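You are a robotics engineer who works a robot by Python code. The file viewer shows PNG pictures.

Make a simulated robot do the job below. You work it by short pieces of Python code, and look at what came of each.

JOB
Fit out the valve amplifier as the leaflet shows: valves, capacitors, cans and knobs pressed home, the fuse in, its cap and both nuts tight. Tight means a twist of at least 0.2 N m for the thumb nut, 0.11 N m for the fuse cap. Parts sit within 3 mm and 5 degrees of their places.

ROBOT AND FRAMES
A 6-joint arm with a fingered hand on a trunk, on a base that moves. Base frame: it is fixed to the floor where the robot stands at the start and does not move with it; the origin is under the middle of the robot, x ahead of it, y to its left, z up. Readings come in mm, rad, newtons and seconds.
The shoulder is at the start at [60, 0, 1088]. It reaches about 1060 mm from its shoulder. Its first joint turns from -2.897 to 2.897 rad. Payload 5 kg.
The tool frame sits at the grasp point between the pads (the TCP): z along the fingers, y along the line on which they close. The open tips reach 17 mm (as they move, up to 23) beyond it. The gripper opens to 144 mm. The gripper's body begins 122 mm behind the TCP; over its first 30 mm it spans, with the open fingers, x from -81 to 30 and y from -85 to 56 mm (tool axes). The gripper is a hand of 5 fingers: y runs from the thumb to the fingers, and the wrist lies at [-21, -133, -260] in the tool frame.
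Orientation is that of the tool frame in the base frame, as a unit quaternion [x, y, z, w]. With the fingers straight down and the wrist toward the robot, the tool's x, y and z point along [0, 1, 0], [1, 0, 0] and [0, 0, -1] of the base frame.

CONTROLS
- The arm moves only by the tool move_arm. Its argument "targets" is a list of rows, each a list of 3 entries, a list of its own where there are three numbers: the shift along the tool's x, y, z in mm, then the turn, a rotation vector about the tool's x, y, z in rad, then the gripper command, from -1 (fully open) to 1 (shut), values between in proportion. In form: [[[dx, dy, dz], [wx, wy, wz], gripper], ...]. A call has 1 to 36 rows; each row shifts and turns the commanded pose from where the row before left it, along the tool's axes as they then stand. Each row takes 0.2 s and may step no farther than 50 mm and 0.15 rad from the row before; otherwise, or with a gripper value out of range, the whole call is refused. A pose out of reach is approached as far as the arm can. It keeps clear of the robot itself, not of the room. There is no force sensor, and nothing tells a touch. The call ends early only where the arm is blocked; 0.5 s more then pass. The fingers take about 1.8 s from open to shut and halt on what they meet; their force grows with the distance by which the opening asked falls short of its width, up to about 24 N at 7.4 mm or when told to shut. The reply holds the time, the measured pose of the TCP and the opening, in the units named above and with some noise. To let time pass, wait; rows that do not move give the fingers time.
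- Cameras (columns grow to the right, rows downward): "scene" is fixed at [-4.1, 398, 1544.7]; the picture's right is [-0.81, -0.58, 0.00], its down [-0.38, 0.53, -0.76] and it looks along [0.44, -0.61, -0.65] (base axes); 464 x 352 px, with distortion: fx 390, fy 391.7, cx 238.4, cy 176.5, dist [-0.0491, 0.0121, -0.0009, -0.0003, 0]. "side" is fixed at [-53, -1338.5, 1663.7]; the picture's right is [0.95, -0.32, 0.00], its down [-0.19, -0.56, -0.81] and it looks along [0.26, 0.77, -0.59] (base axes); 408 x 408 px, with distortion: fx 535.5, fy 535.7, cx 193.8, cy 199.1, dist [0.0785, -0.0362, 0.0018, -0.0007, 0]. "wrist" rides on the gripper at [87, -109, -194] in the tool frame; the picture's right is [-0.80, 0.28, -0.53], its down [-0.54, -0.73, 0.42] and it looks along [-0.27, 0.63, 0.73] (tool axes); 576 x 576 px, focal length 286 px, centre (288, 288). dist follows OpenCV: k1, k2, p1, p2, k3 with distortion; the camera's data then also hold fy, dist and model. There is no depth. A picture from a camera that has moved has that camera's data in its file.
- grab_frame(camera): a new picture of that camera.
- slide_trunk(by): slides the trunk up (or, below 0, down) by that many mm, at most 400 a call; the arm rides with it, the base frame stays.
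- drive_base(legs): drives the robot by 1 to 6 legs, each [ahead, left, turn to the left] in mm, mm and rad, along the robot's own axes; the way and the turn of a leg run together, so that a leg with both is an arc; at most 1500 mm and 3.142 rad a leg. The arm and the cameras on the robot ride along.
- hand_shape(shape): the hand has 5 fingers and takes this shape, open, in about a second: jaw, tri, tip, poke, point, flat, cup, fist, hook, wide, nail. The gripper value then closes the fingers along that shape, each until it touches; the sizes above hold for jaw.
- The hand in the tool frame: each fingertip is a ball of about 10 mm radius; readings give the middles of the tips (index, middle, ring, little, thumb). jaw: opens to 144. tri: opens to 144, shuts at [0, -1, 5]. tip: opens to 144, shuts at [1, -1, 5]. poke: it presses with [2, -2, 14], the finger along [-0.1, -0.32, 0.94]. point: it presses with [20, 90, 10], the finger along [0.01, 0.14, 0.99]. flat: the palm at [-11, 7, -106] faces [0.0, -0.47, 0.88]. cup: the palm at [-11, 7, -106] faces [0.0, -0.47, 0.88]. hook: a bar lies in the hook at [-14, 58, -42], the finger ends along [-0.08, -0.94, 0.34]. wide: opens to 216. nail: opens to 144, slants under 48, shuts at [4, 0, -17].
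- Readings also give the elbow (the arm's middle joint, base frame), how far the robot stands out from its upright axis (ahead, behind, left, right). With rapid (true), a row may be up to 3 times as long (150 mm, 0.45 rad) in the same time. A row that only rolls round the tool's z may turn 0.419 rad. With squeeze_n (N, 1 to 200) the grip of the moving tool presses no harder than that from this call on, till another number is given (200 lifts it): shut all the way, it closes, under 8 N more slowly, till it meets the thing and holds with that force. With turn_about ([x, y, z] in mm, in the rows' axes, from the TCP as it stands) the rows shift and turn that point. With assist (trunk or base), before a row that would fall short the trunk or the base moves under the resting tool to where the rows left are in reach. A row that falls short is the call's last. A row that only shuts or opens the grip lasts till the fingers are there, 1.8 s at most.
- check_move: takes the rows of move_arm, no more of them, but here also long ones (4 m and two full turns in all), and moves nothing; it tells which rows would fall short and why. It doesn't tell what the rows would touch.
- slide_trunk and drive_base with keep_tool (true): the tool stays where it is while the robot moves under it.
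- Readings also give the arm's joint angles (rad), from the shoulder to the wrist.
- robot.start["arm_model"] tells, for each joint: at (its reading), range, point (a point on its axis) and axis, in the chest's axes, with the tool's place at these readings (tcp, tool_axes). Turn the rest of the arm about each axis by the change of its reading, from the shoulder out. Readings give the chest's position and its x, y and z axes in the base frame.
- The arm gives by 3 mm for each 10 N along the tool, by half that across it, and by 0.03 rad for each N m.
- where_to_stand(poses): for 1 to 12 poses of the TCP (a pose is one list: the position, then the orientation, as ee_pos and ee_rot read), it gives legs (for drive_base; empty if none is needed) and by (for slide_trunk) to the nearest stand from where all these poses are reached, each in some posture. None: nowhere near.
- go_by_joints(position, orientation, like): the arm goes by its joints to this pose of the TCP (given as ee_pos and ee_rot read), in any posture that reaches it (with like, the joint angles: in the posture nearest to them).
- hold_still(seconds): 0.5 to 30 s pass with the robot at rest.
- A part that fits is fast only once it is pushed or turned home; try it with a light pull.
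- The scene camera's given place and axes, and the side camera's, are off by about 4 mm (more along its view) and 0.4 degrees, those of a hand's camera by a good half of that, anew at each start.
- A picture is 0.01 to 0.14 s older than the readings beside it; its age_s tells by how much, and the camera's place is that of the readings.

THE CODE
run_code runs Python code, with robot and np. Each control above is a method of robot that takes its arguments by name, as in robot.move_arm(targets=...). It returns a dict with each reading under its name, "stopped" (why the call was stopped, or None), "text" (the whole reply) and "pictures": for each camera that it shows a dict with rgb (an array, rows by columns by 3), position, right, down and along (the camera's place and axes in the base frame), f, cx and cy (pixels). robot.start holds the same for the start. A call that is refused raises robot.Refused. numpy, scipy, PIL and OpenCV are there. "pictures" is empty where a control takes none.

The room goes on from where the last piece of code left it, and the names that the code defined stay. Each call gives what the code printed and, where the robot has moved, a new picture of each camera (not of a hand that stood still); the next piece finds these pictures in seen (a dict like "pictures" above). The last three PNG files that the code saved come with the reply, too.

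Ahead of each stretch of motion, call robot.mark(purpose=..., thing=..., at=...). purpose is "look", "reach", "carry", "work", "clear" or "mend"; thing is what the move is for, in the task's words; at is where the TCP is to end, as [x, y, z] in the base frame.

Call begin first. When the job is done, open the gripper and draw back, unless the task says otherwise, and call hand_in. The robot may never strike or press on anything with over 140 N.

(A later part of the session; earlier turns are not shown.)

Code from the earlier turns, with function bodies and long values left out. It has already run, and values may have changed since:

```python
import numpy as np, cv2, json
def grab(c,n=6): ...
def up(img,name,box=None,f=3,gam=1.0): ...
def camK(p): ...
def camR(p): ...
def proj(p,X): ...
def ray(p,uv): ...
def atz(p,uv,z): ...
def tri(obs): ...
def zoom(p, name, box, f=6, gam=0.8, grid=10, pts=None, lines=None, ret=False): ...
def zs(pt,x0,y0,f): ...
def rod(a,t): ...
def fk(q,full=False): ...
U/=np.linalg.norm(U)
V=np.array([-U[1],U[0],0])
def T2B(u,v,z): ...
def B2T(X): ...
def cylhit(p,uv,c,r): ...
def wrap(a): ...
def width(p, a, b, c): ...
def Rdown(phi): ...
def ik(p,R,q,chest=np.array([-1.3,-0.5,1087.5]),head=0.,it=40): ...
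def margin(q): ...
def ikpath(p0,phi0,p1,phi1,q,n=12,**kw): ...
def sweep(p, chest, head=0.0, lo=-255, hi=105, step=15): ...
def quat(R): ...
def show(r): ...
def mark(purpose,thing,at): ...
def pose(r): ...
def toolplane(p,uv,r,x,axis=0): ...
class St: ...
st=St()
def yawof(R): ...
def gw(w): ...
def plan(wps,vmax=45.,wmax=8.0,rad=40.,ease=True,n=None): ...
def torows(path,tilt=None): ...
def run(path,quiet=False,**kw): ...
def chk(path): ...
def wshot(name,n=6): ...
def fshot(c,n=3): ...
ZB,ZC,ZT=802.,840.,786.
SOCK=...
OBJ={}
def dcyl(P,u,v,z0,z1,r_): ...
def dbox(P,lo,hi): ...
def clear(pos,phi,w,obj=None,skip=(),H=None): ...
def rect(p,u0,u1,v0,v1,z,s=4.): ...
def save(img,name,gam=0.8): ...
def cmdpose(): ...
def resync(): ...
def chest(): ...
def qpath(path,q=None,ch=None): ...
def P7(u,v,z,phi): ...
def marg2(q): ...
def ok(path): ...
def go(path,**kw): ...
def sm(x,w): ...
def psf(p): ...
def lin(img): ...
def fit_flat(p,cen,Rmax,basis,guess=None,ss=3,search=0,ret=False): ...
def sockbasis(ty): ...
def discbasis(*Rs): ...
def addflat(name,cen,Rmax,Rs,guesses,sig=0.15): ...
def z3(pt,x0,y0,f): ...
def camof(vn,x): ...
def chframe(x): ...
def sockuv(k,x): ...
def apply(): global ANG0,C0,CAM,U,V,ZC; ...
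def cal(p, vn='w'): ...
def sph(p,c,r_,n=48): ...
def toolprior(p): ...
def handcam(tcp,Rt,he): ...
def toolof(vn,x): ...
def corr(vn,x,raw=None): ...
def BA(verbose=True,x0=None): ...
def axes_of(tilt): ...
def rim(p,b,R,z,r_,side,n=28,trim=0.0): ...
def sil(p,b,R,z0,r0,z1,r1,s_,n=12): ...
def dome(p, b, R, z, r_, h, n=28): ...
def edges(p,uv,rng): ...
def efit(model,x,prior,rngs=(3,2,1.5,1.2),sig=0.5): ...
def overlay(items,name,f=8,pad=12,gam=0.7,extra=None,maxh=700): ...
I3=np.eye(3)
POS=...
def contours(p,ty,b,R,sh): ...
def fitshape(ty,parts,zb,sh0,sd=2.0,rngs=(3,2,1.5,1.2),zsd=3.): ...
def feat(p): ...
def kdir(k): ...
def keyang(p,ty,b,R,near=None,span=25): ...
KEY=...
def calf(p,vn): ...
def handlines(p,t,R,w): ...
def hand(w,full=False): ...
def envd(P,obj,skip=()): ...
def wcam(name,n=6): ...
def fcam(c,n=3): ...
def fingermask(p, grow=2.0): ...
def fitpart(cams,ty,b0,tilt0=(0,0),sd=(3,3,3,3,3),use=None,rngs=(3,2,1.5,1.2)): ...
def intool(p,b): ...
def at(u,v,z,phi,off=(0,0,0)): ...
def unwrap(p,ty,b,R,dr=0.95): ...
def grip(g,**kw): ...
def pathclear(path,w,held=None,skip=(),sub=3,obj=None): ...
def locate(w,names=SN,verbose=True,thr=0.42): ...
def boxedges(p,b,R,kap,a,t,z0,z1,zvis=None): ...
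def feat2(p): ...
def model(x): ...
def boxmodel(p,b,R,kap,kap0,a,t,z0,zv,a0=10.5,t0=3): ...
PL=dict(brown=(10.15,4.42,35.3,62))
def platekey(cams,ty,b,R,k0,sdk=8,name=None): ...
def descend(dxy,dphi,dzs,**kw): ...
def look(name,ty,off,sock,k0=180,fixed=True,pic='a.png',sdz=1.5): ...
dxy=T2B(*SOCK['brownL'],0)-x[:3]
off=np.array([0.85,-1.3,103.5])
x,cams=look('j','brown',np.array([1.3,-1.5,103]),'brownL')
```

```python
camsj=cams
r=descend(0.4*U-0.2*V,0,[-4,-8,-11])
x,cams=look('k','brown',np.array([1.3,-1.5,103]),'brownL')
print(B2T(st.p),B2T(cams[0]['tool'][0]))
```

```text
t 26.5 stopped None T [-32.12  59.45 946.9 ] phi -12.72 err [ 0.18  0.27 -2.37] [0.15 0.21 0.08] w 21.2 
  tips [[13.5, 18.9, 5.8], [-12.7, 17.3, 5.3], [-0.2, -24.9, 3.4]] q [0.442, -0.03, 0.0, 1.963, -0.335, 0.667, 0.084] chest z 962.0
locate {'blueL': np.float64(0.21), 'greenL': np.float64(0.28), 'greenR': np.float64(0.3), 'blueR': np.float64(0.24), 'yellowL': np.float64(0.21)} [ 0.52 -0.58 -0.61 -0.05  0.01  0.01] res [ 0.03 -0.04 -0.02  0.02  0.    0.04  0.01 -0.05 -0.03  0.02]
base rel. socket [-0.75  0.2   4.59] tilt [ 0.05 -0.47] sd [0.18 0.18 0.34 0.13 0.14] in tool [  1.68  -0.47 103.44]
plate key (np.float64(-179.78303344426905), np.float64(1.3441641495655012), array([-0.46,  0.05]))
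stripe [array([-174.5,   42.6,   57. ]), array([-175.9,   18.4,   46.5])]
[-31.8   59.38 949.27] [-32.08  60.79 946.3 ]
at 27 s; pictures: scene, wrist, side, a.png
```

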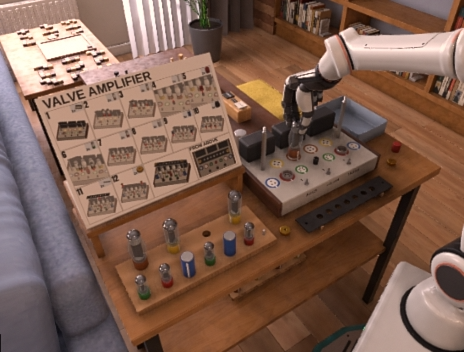

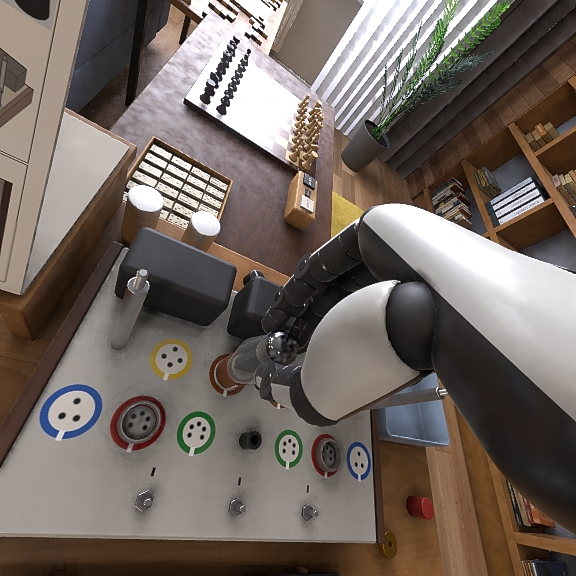

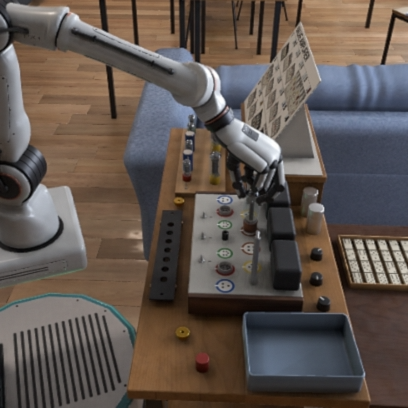

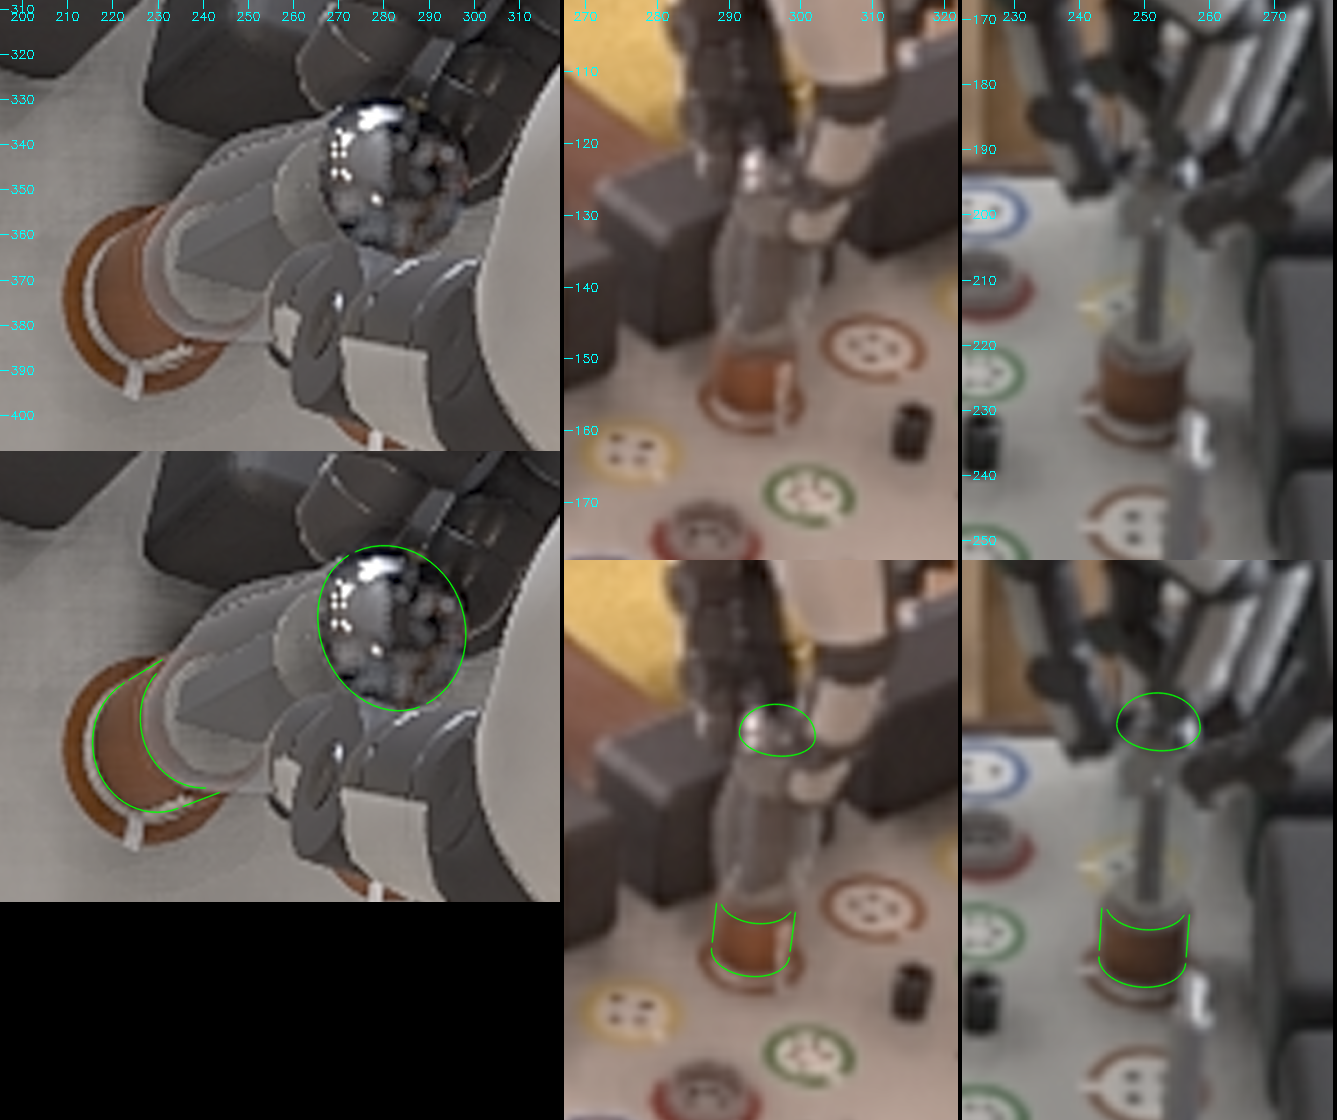

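```python
camsk=cams
r=descend(0.2*U,0,[4,8,11,13,15,15],squeeze_n=24)
x,cams=look('l','brown',np.array([1.3,-1.5,102]),'brownL')
print(B2T(st.p),B2T(cams[0]['tool'][0]))
```

```text
t 27.9 stopped None T [-31.81  61.39 942.5 ] phi -12.82 err [ 1.95 -0.54  8.23] [-0.2  -0.36 -0.02] w 19.2 
  tips [[13.4, 18.0, 5.9], [-11.8, 17.4, 4.6], [0.7, -25.1, 3.4]] q [0.442, -0.026, 0.0, 1.976, -0.335, 0.639, 0.103] chest z 961.7
locate {'blueL': np.float64(0.21), 'greenL': np.float64(0.29), 'greenR': np.float64(0.3), 'blueR': np.float64(0.22), 'yellowL': np.float64(0.21)} [ 0.13  0.38 -0.34 -0.04  0.04 -0.02] res [ 0.02 -0.04 -0.02  0.02  0.02  0.04  0.01 -0.04 -0.03  0.03]
base rel. socket [-1.89  0.01  1.24] tilt [ 1.99 -0.06] sd [0.14 0.19 0.38 0.2  0.16] in tool [  2.38  -3.06 102.8 ]
plate key (np.float64(-179.35708835286619), np.float64(1.3919965011509106), array([-0.22,  0.33]))
stripe [array([-173.9,   41.9,   56.5]), array([-174.1,   22.1,   49.5])]
[-31.6   59.38 934.27] [-31.96  61.91 942.33]
at 28 s; pictures: scene, wrist, side, a.png
```

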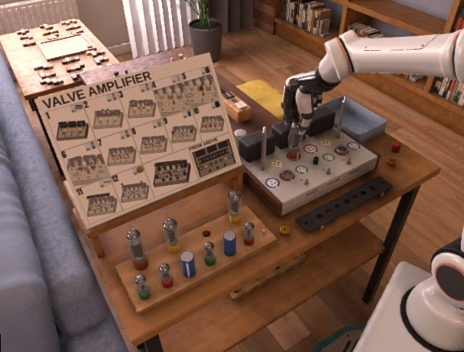

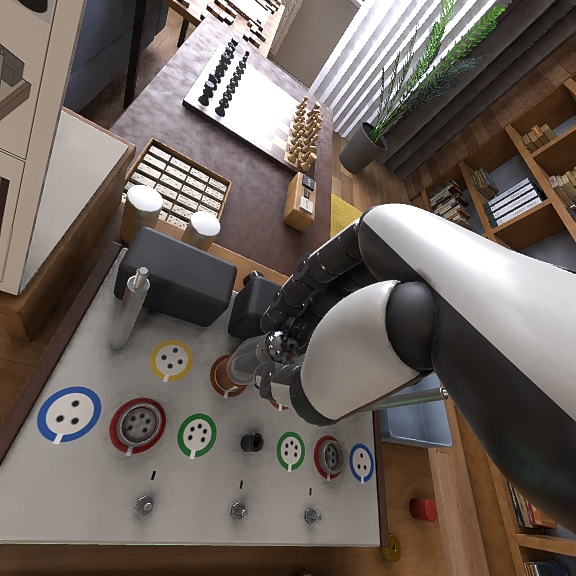

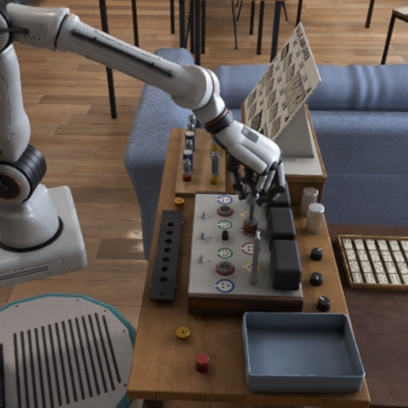

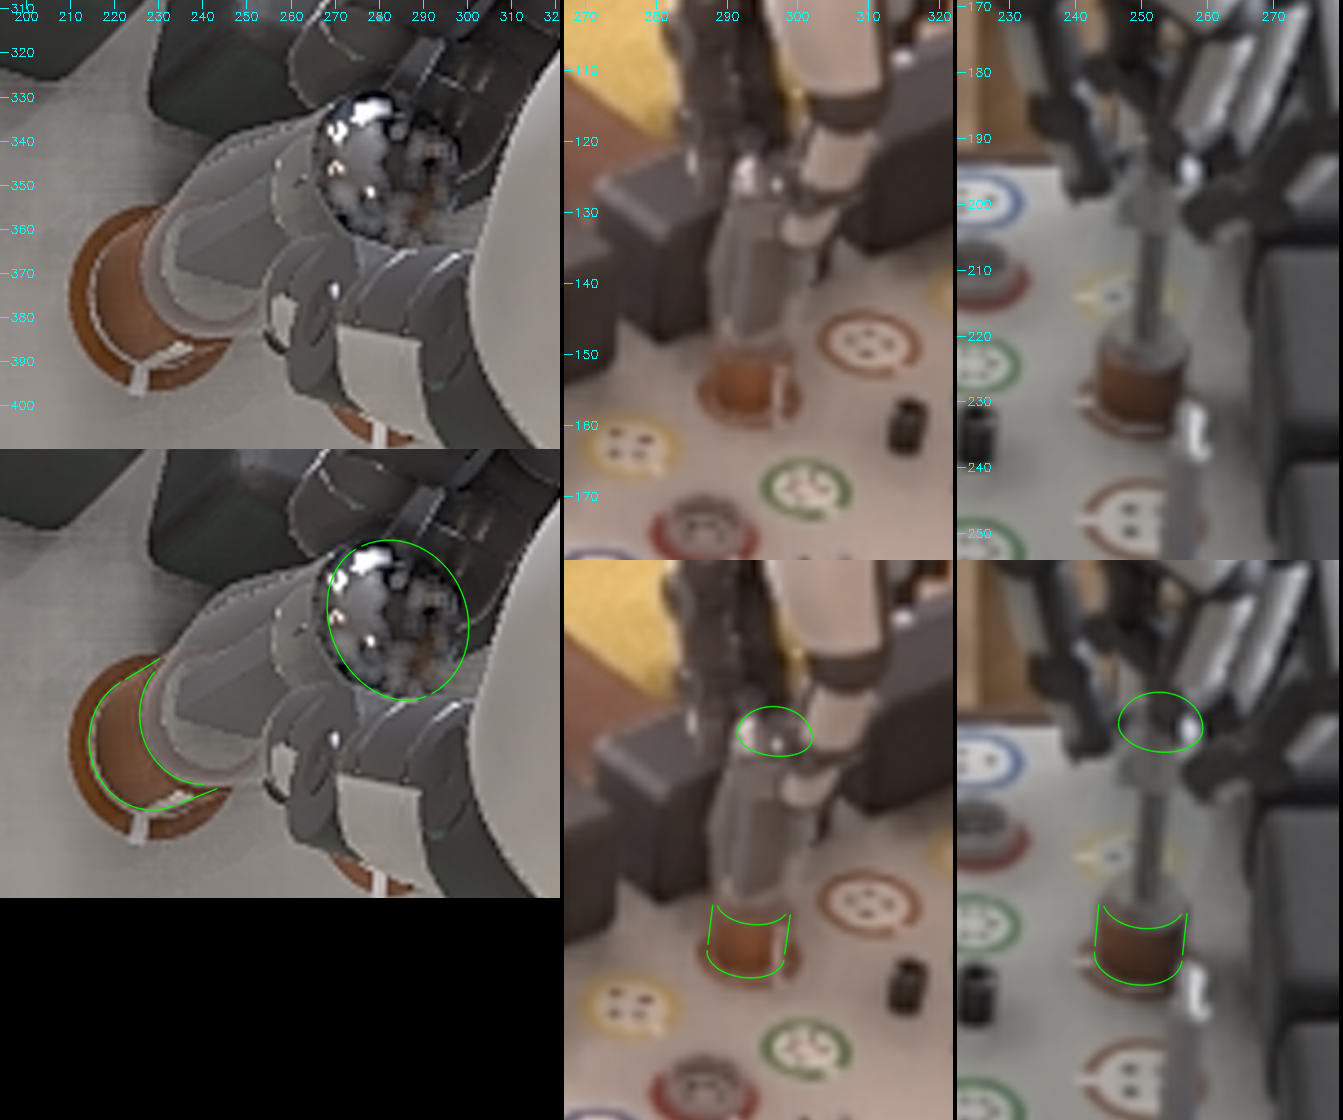

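```python
def seat(name,ty,sock,pic='a.png',z0=0.,use=('bot','sl','sr','top'),cams=None):
    if cams is None:
        w=wcam(name); locate(w,verbose=False); cams=[w,fcam('scene'),fcam('side')]
        for p in cams: fingermask(p)
    b0=T2B(*SOCK[sock],ZC+z0)
    x,s_,it=fitpart(cams,ty,b0,sd=(1,1,3,0.05,0.05),use=use,rngs=(2,1.5,1.2,1.2))
    print('base rel. socket',B2T(x[:3])-[*SOCK[sock],ZC],s_[:3],'cmd',B2T(st.p),'tool',B2T(cams[0]['tool'][0]) if 'tool' in cams[0] else '')
    for p in cams:
        y=fitpart([p],ty,x[:3],sd=(.02,.02,3,0.05,0.05),use=use,rngs=(1.5,1.2))[0]; print('  z %.2f'%(y[2]-ZC),end='')
    print()
    if pic: overlay(it,pic,pad=10,maxh=480,f=10)
    return x,cams
camsl=cams
for cs,z0 in((camsj,4),(camsk,4),(camsl,1.5)): seat(None,'brown','brownL',None,z0,cams=cs)
r=descend(np.zeros(3),0,[2.5,5,5])
x,cams=seat('m','brown','brownL')
```

```text
base rel. socket [-0.68  0.2   4.73] [0.15 0.17 0.35] cmd [-31.6   59.38 934.27] tool [-32.14  61.47 945.41]
  z 4.67  z 5.76  z 4.41
base rel. socket [-0.64 -0.01  4.67] [0.15 0.18 0.37] cmd [-31.6   59.38 934.27] tool [-32.08  60.79 946.3 ]
  z 4.57  z 5.85  z 4.25
base rel. socket [-0.92  0.39  1.31] [0.14 0.2  0.4 ] cmd [-31.6   59.38 934.27] tool [-31.96  61.91 942.33]
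  z 1.28  z 2.60  z 0.85
t 28.7 stopped None T [-31.95  61.77 941.9 ] phi -12.82 err [ 2.35 -0.54 12.63] [-0.24 -0.52 -0.02] w 19.8 
  tips [[13.1, 17.8, 5.7], [-11.8, 17.4, 4.6], [0.0, -24.6, 4.0]] q [0.442, -0.024, 0.0, 1.981, -0.335, 0.63, 0.105] chest z 961.8
base rel. socket [-0.57  0.7  -1.15] [0.16 0.22 0.44] cmd [-31.6   59.38 929.27] tool [-32.11  61.9  941.19]
  z -0.86  z -3.07  z -1.45
at 29 s; pictures: scene, wrist, side, a.png
```

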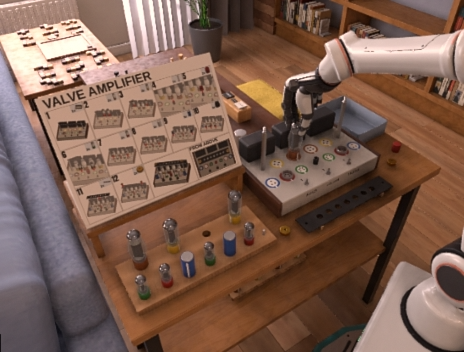

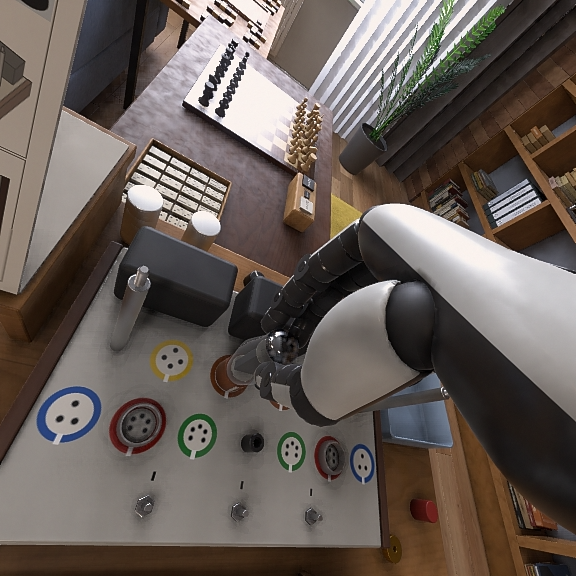

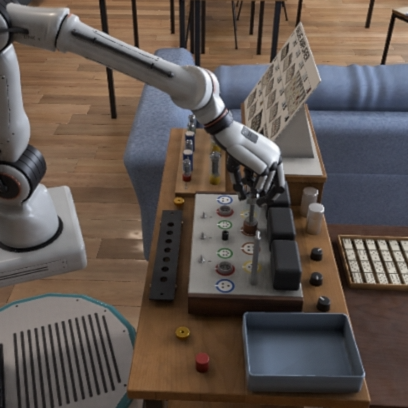

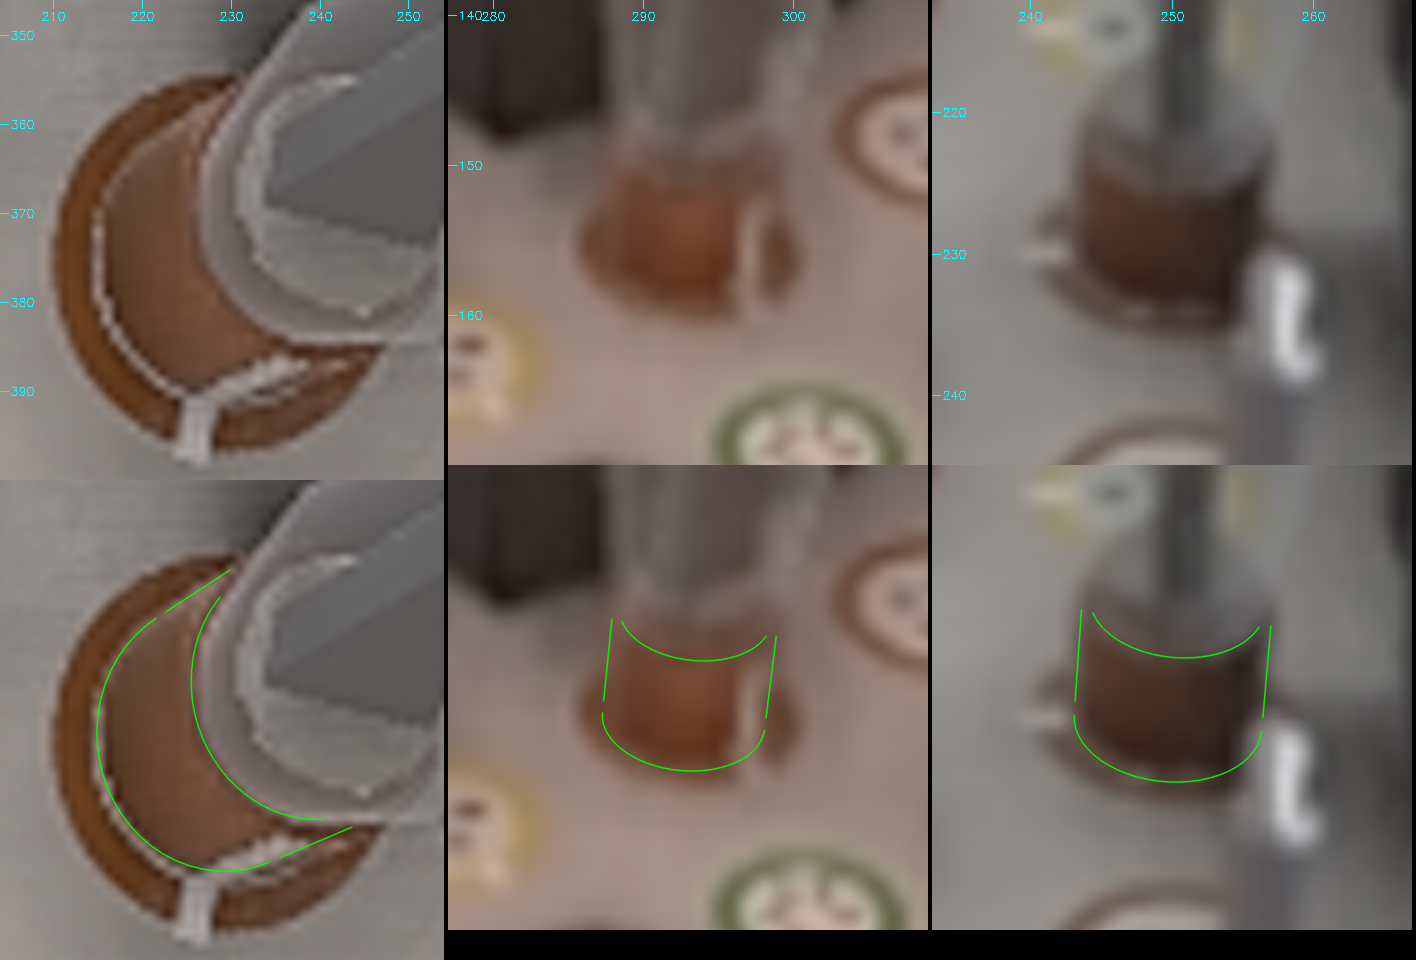

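```python
def pull(zhome,by=3.0):
    p=st.p.copy(); d=zhome+by-p[2]
    r=run([np.r_[p+[0,0,d*f_],st.phi,st.g] for f_ in(0.45,0.8,1)],quiet=True)
    print('pull: lag %.1f'%(r['ee_pos'][2]-st.p[2]),'w',r['grip_width']); return r
r=pull(ZC+103.3)
OBJ['brownL']=['brown',*SOCK['brownL'],ZC]
mark('clear','brown valve',st.p+[0,0,60])
r=run([np.r_[st.p-[0,0,1.5],st.phi,gw(40)]]*2+[np.r_[st.p,st.phi,gw(40)]]); 
u,v,z=POS['brown1']; ph=135
mark('reach','brown valve',T2B(u,v,z+104))
path=plan([(st.p+[0,0,70],st.phi,gw(42),30),(T2B(-170,-10,1015),30,gw(42),80),(at(u,v,985,ph),ph,gw(42),45),(at(u,v,935,ph,(0,1.2,0)),ph,gw(42))])
print(pathclear(path,42),len(path))
assert r['grip_width']>33 and pathclear(path,42)[0][0]>0
r=go(path)
w=wcam('n'); fingermask(w)
x,s_,it=fitpart([w],'brown',T2B(u,v,z),sd=(3,3,0.3,0.1,0.1)); print(B2T(x[:3]),x[3:],s_,intool(w,x[:3]))
print(keyang(w,'brown',x[:3],I3,-31)[:3],platekey([w],'brown',x[:3],I3,-31))
overlay(it,'a.png',pad=30)
```

```text
pull: lag -3.3 w 19.6
t 30.6 stopped None T [-32.77  59.73 945.5 ] phi -12.72 err [0.75 0.96 0.93] [0.   0.   0.08] w 39.0 
  tips [[13.0, 29.6, 5.9], [-11.8, 29.0, 5.2], [-0.3, -33.4, 4.0]] q [0.442, -0.03, 0.0, 1.969, -0.337, 0.658, 0.091] chest z 964.2
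((6.7, 'brownL', 0), (1000000000.0,)) 22
t 35.6 stopped None T [-555.97  -27.55  933.6 ] phi 134.77 err [ 0.4   1.58 -1.4 ] [-0.22 -0.05 -0.23] w 39.9 
  tips [[12.0, 31.2, 5.9], [-11.5, 31.3, 5.8], [0.4, -31.8, 3.4]] q [-0.241, 0.862, 0.0, 0.723, -0.051, 2.042, -2.403] chest z 962.9
[-556.09  -28.3   796.42] [0.04 0.06] [0.15 0.17 0.29 0.08 0.09] [  1.23   1.46 137.76]
(np.float64(-25.753865134946977), np.float32(66.045876), np.float64(57.0)) (np.float64(-29.69892858068593), np.float64(1.3155812396393785), array([ 0.29, -0.08]))
at 36 s; pictures: scene, wrist, side, a.png
```

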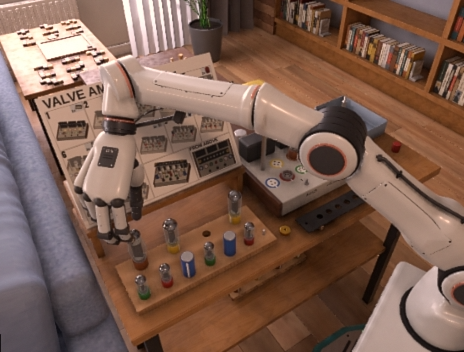

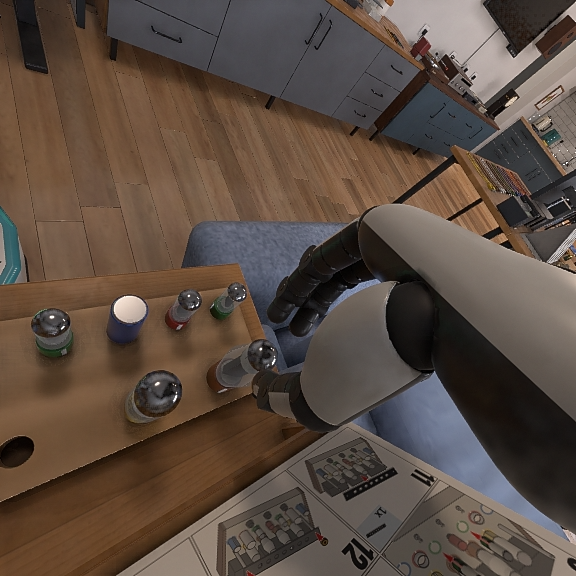

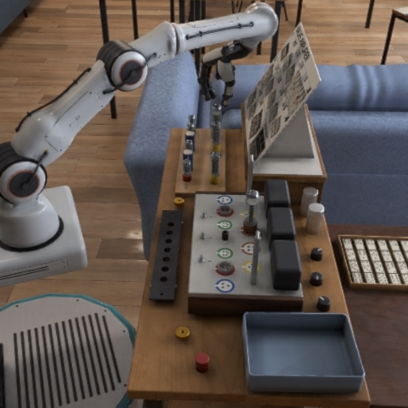

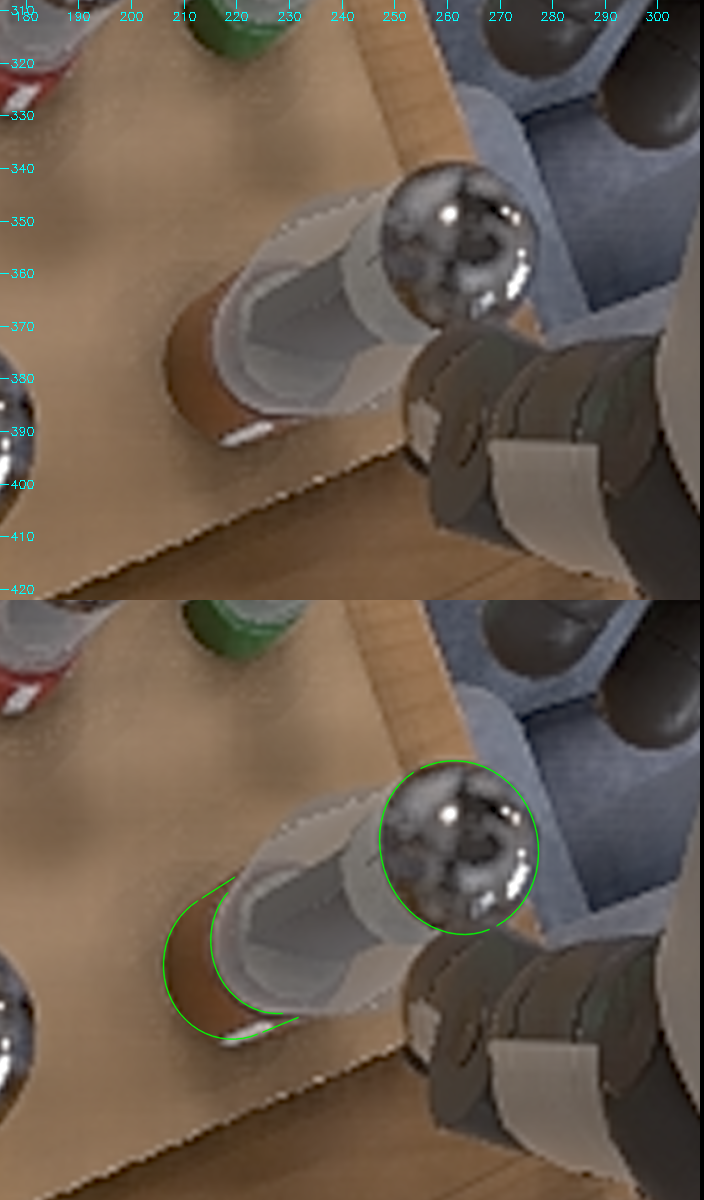

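```python
for k in('red1','green2','green1','yellow1'):
    xx,_,_=fitpart([w],k[:-1],T2B(*POS[k]),sd=(2,2,0.3,0.1,0.1)); print(k,B2T(xx[:3]),keyang(w,k[:-1],xx[:3],I3,KEY[k],40)[:3])
zoom(w,'b.png',(20,270,260,430),6)
cs=[fcam('scene'),fcam('side')]; seat(None,'brown','brownL','c.png',cams=cs)
def pickdown(w,x,goff,gz,sq=24,lift=(4,10,18,30),thing='',dest=None):
    it_=intool(w,x[:3]); d=st.R@np.array([it_[0]-goff[0],it_[1]-goff[1],0]); d[2]=(x[2]+gz)-st.p[2]
    r=go(plan([(st.p+d*[1,1,0.3],st.phi,st.g,8),(st.p+d,st.phi,st.g)],vmax=18),quiet=True)
    r=grip(1.0,squeeze_n=sq)
    mark('carry',thing,dest)
    return r
r=pickdown(w,x,(0.8,-0.6),104,thing='brown valve',dest=T2B(*SOCK['brownR'],ZC+104))
OBJ.pop('brown1')
off=np.array([0.8,-0.8,104.0]); ph=st.phi+wrap(180-(-29.5))
u,v=SOCK['brownR']; p0=st.p.copy()
path=[np.r_[p0+[0,0,d],st.phi,1] for d in(4,11)]; st_=(st.p.copy(),st.phi); st.p=path[-1][:3].copy()
path+=plan([(p0+[0,0,130],st.phi,1,45),(at(-200,-25,930,40,off),40,1,80),(at(5,-10,915,ph,off),ph,1,45),(at(u,v,ZC+60,ph,off),ph,1,25),(at(u,v,ZC+18,ph,off),ph,1)]); st.p=p0
print(ph,pathclear(path,24,('brown',off)),len(path))
```

```text
red1 [-526.72 -108.4   796.39] (np.float64(-10.048358923788811), np.float32(59.484756), np.float64(39.0))
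green2 [-416.49 -108.16  796.5 ] (np.float64(21.08158719392594), np.float32(44.11322), np.float64(20.0))
green1 [-581.92 -108.29  796.34] (np.float64(-108.24363203454809), np.float32(64.20003), np.float64(-49.0))
yellow1 [-469.38  -27.36  805.5 ] (np.float64(-152.56399669084516), np.float32(6.493515), np.float64(-78.5))
base rel. socket [ 0.62 -0.4  -4.43] [0.41 0.56 0.57] cmd [-554.35  -27.35  935.  ] tool 
  z -4.21  z -4.76
t 38.6 stopped None T [-555.51  -29.3   899.1 ] phi 134.66 err [-0.17  0.07 -1.32] [-0.22 -0.05 -0.34] w 23.9 
  tips [[13.5, 20.0, 5.7], [-12.4, 20.5, 5.1], [-0.5, -23.9, 4.2]] q [-0.243, 0.85, 0.0, 0.829, 0.005, 1.929, -2.4] chest z 962.9
-15.5 ((40.0, 'brownL', 26), (17.7, 'yellow1', 6)) 27
at 39 s; pictures: scene, wrist, side, b.png, c.png
```

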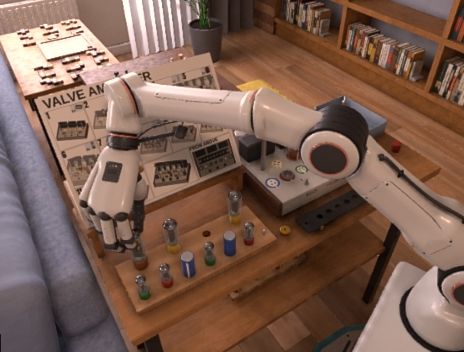

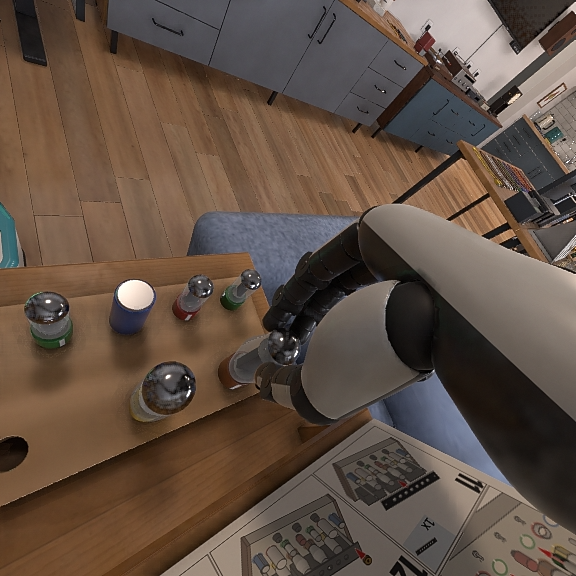

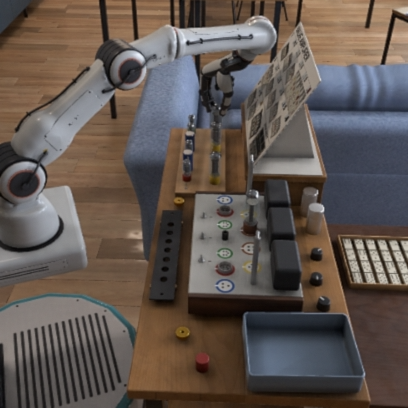

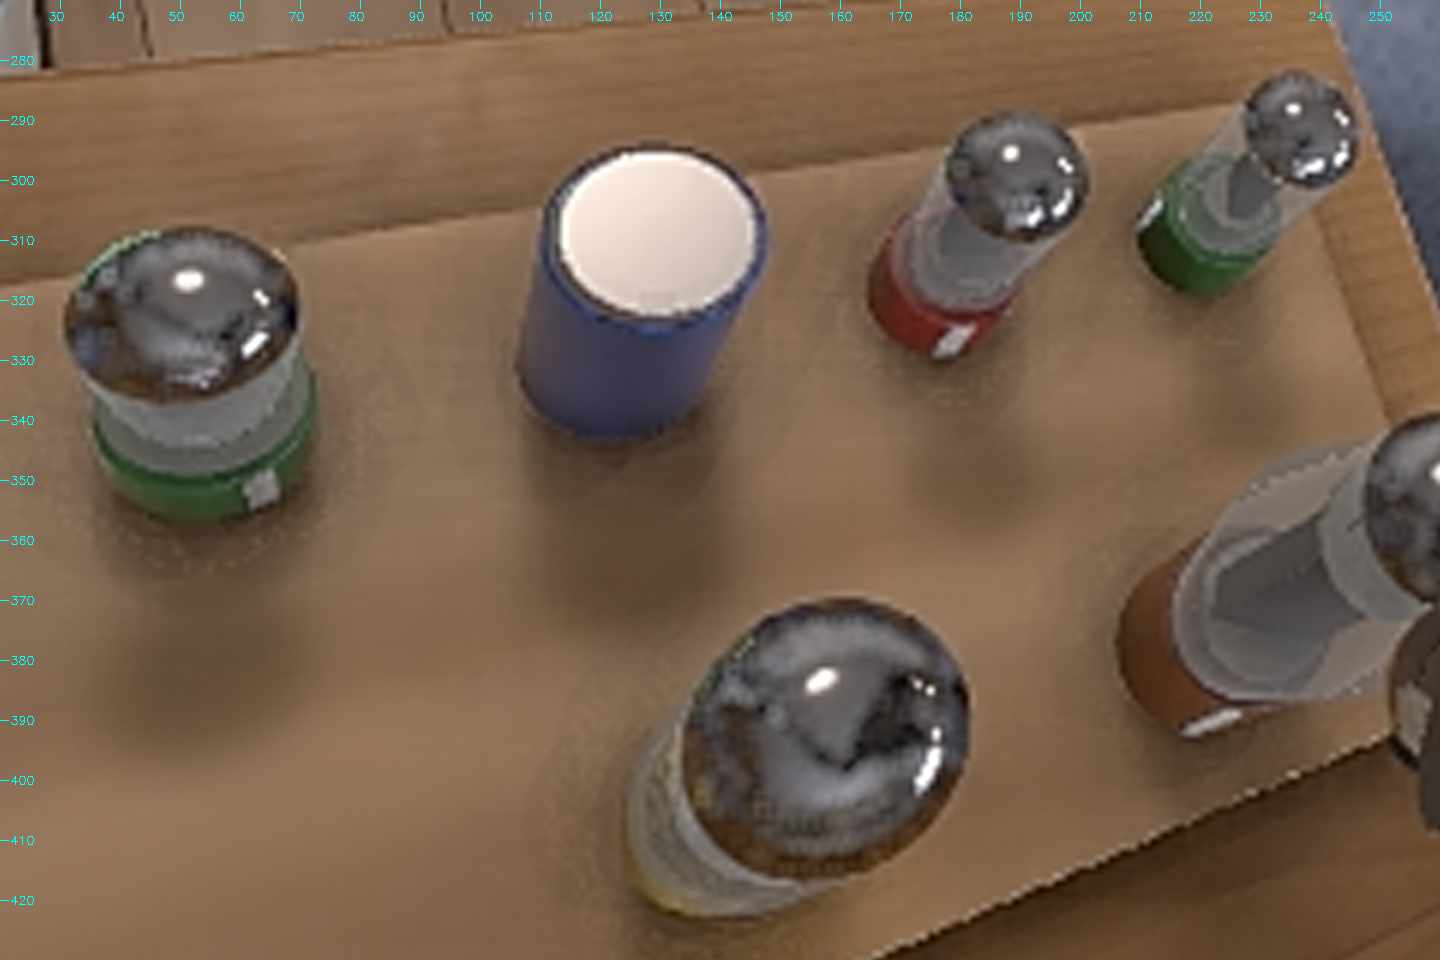

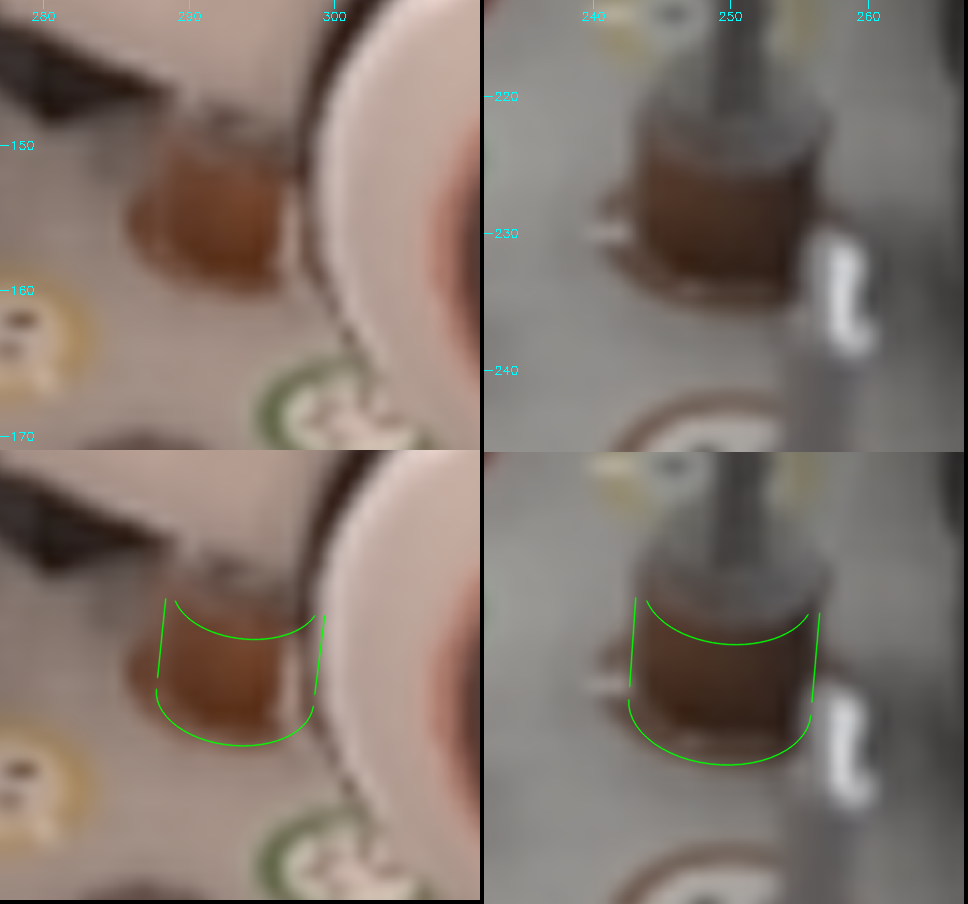

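```python
KEY.update(red1=-11,green2=21,green1=-111)
r=go(path)
x,cams=look('o','brown',off,'brownR')
```

```text
t 45.2 stopped None T [ 32.81  60.75 958.7 ] phi -15.38 err [ 0.54  1.03 -1.57] [0.1  0.05 0.12] w 22.4 
  tips [[12.3, 20.6, 5.7], [-12.4, 20.5, 5.1], [0.1, -23.5, 4.1]] q [0.579, -0.012, 0.0, 1.915, -0.237, 0.689, -0.082] chest z 962.1
locate {'greenL': np.float64(0.3), 'greenR': np.float64(0.3), 'blueR': np.float64(0.29), 'yellowL': np.float64(0.2)} [ 0.27 -1.17  1.07 -0.07  0.03  0.03] res [-0.02 -0.01 -0.01  0.04  0.03 -0.03  0.01  0.  ]
base rel. socket [ 0.96  0.73 19.49] tilt [0.52 0.89] sd [0.15 0.18 0.38 0.13 0.12] in tool [ -0.39  -0.85 102.09]
plate key (np.float64(-178.10182416583342), np.float64(1.4226326144273933), array([-0.17,  0.02]))
stripe [array([-176.6,   44.9,   55. ]), array([-179.3,   16.8,   45.5])]
at 45 s; pictures: scene, wrist, side, a.png
```

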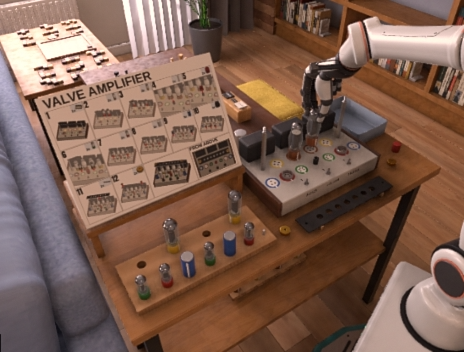

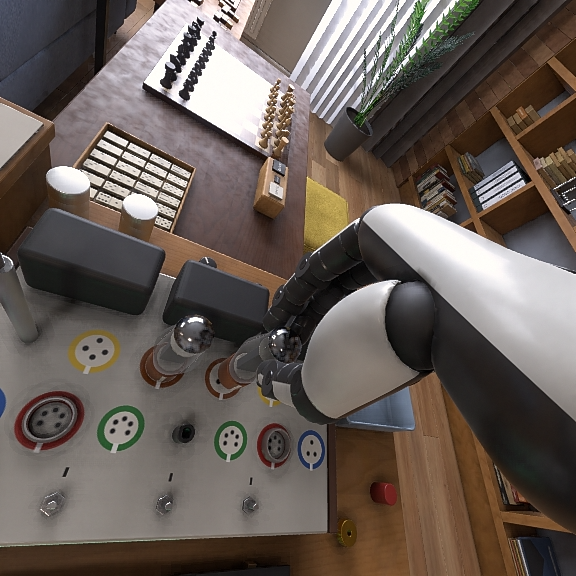

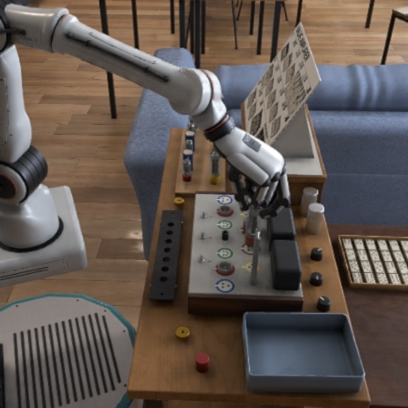

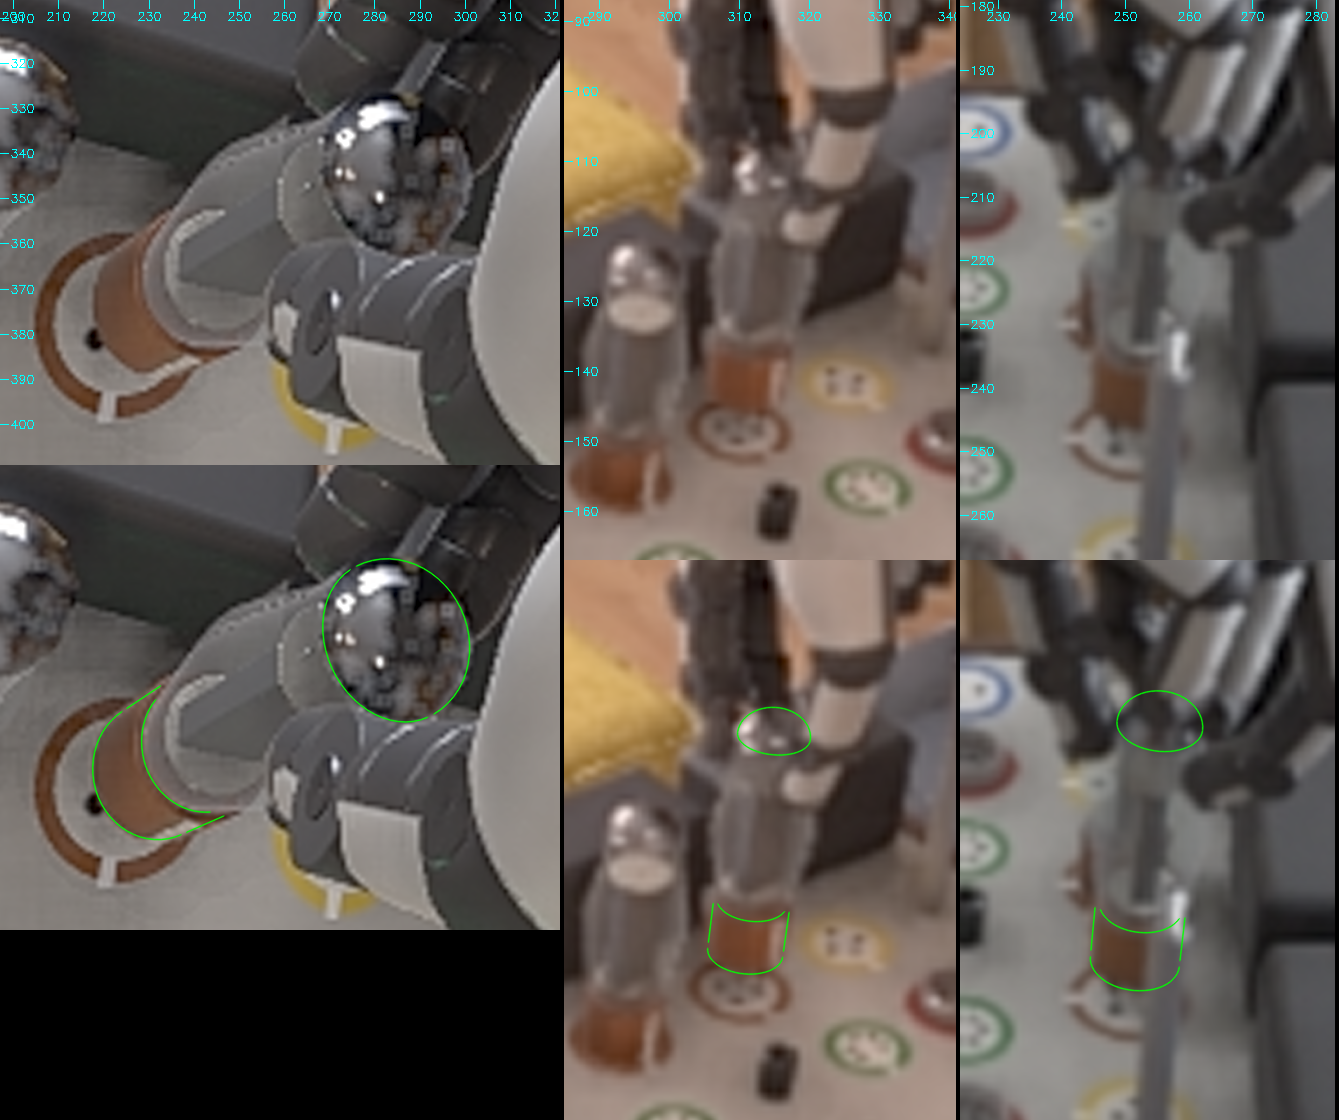

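```python
def insert1(x,sock,dphi,aim=(-0.4,0.2),zend=3.0,thing=''):
    h=x[2]-ZC; dxy=T2B(SOCK[sock][0]+aim[0],SOCK[sock][1]+aim[1],0)-x[:3]
    st.zhome=st.p[2]-h
    mark('work',thing,np.r_[st.p[:2]+dxy[:2],st.zhome])
    hs=[hh for hh in (h-3,13,10.5,8,5.5,zend) if hh<h-2.9 and hh>=zend]; hs=sorted(set(hs),reverse=True)
    return descend(dxy,dphi,[h-hh for hh in hs])
def press(by=13.,dxy=np.zeros(3),step=3.5,**kw):
    d=st.p[2]-(st.zhome-by); n=int(np.ceil(d/step))
    return descend(dxy,0,list(np.linspace(0,d,n+1)[1:])+[d],**kw)
r=insert1(x,'brownR',-1.7,thing='brown valve')
x,cams=look('p','brown',np.array([-0.3,-0.9,102.1]),'brownR')
```

```text
t 46.7 stopped None T [ 32.49  60.2  947.2 ] phi -17.18 err [0.14 0.08 3.42] [-0.16 -0.2   0.02] w 22.8 
  tips [[12.3, 20.6, 5.7], [-12.8, 20.4, 5.1], [0.1, -23.5, 4.1]] q [0.567, -0.007, 0.0, 1.944, -0.276, 0.651, 0.003] chest z 962.1
locate {'greenL': np.float64(0.29), 'greenR': np.float64(0.29), 'blueR': np.float64(0.3), 'yellowL': np.float64(0.19)} [ 0.05  0.09 -0.52  0.   -0.01  0.11] res [-0.01 -0.02  0.01  0.05 -0.01 -0.05  0.01  0.01]
base rel. socket [-0.57  0.33  6.5 ] tilt [0.52 0.58] sd [0.16 0.19 0.4  0.13 0.12] in tool [ -0.23  -0.88 101.83]
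plate key (np.float64(-179.77251661109244), np.float64(1.4768552885710584), array([-0.09,  0.1 ]))
stripe [array([-177.3,   37.7,   56. ]), array([-176.8,   12. ,   48. ])]
at 47 s; pictures: scene, wrist, side, a.png
```

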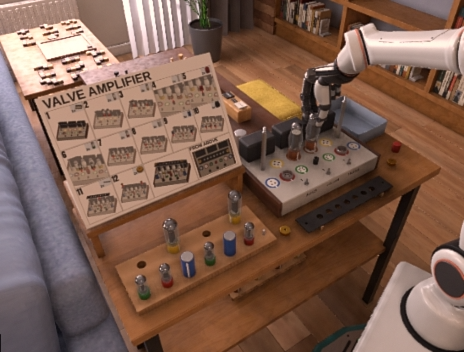

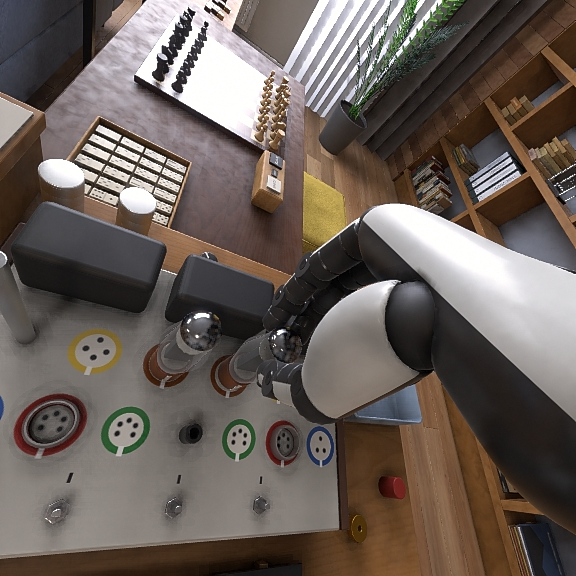

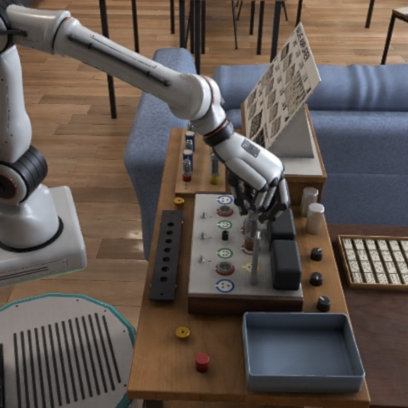

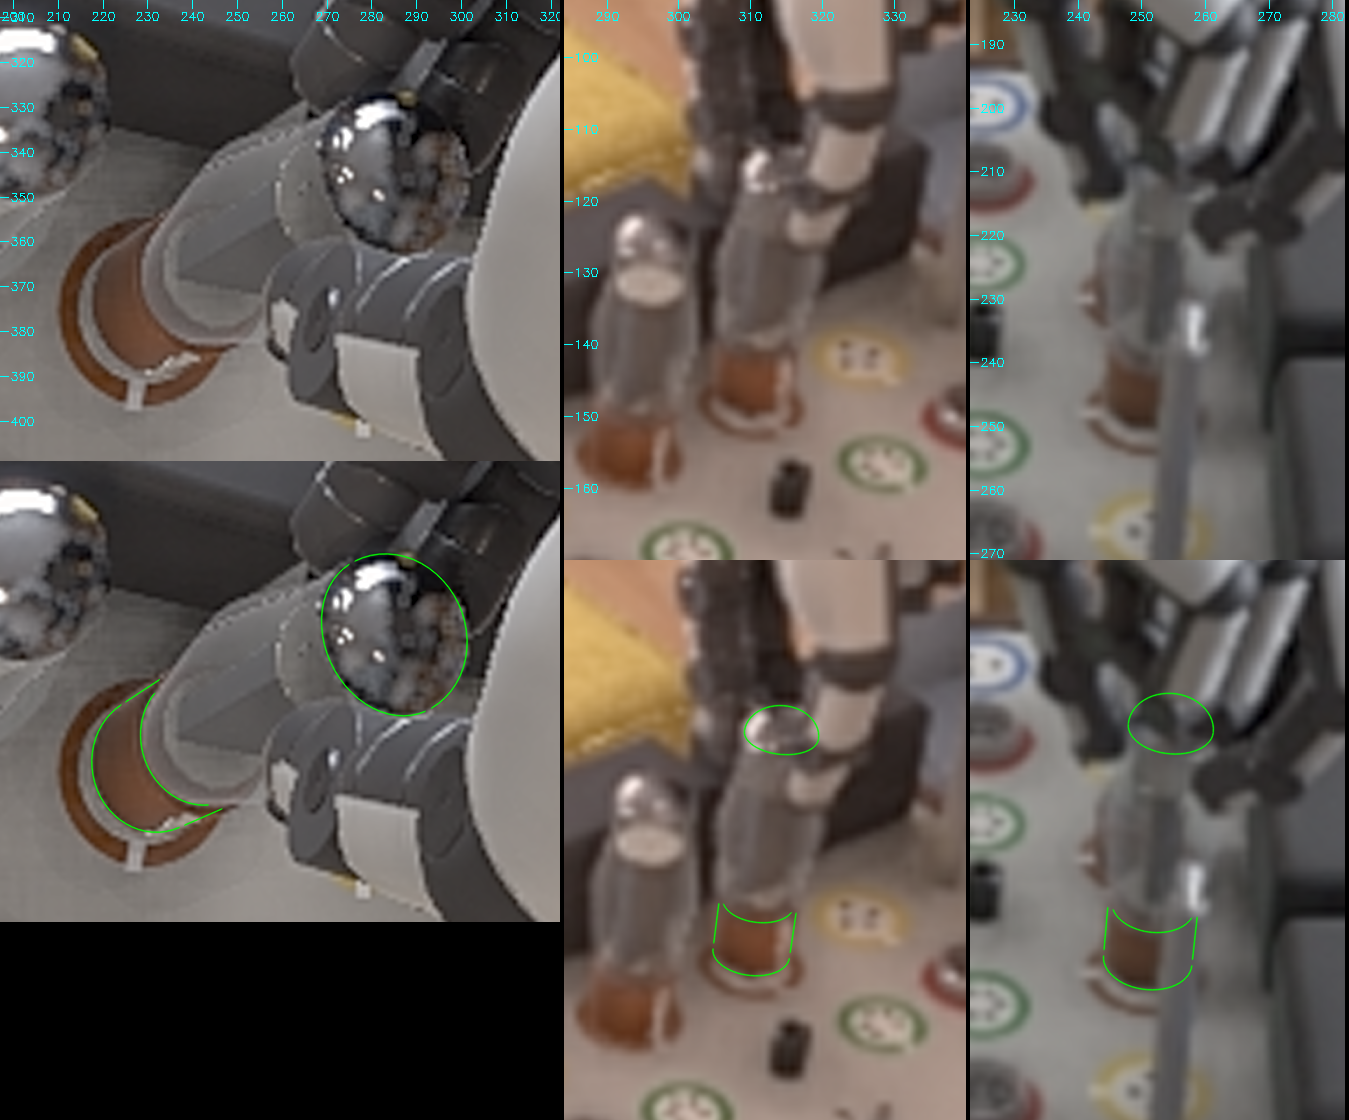

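```python
r=press(13,np.array([-1.5,0.9,0]))
x,cams=seat('q','brown','brownR')
```

```text
t 47.9 stopped None T [ 33.48  58.76 939.6 ] phi -17.08 err [-0.06 -1.22 11.82] [-0.16 -0.46  0.13] w 23.0 
  tips [[13.5, 20.4, 6.4], [-12.8, 20.4, 5.1], [-1.8, -23.1, 4.3]] q [0.567, -0.003, 0.0, 1.962, -0.272, 0.62, 0.016] chest z 963.7
base rel. socket [-0.22  0.28 -0.72] [0.14 0.25 0.54] cmd [ 32.31  58.37 927.78] tool [ 32.23  60.42 939.4 ]
  z -0.66  z -1.68  z -0.24
at 48 s; pictures: scene, wrist, side, a.png
```

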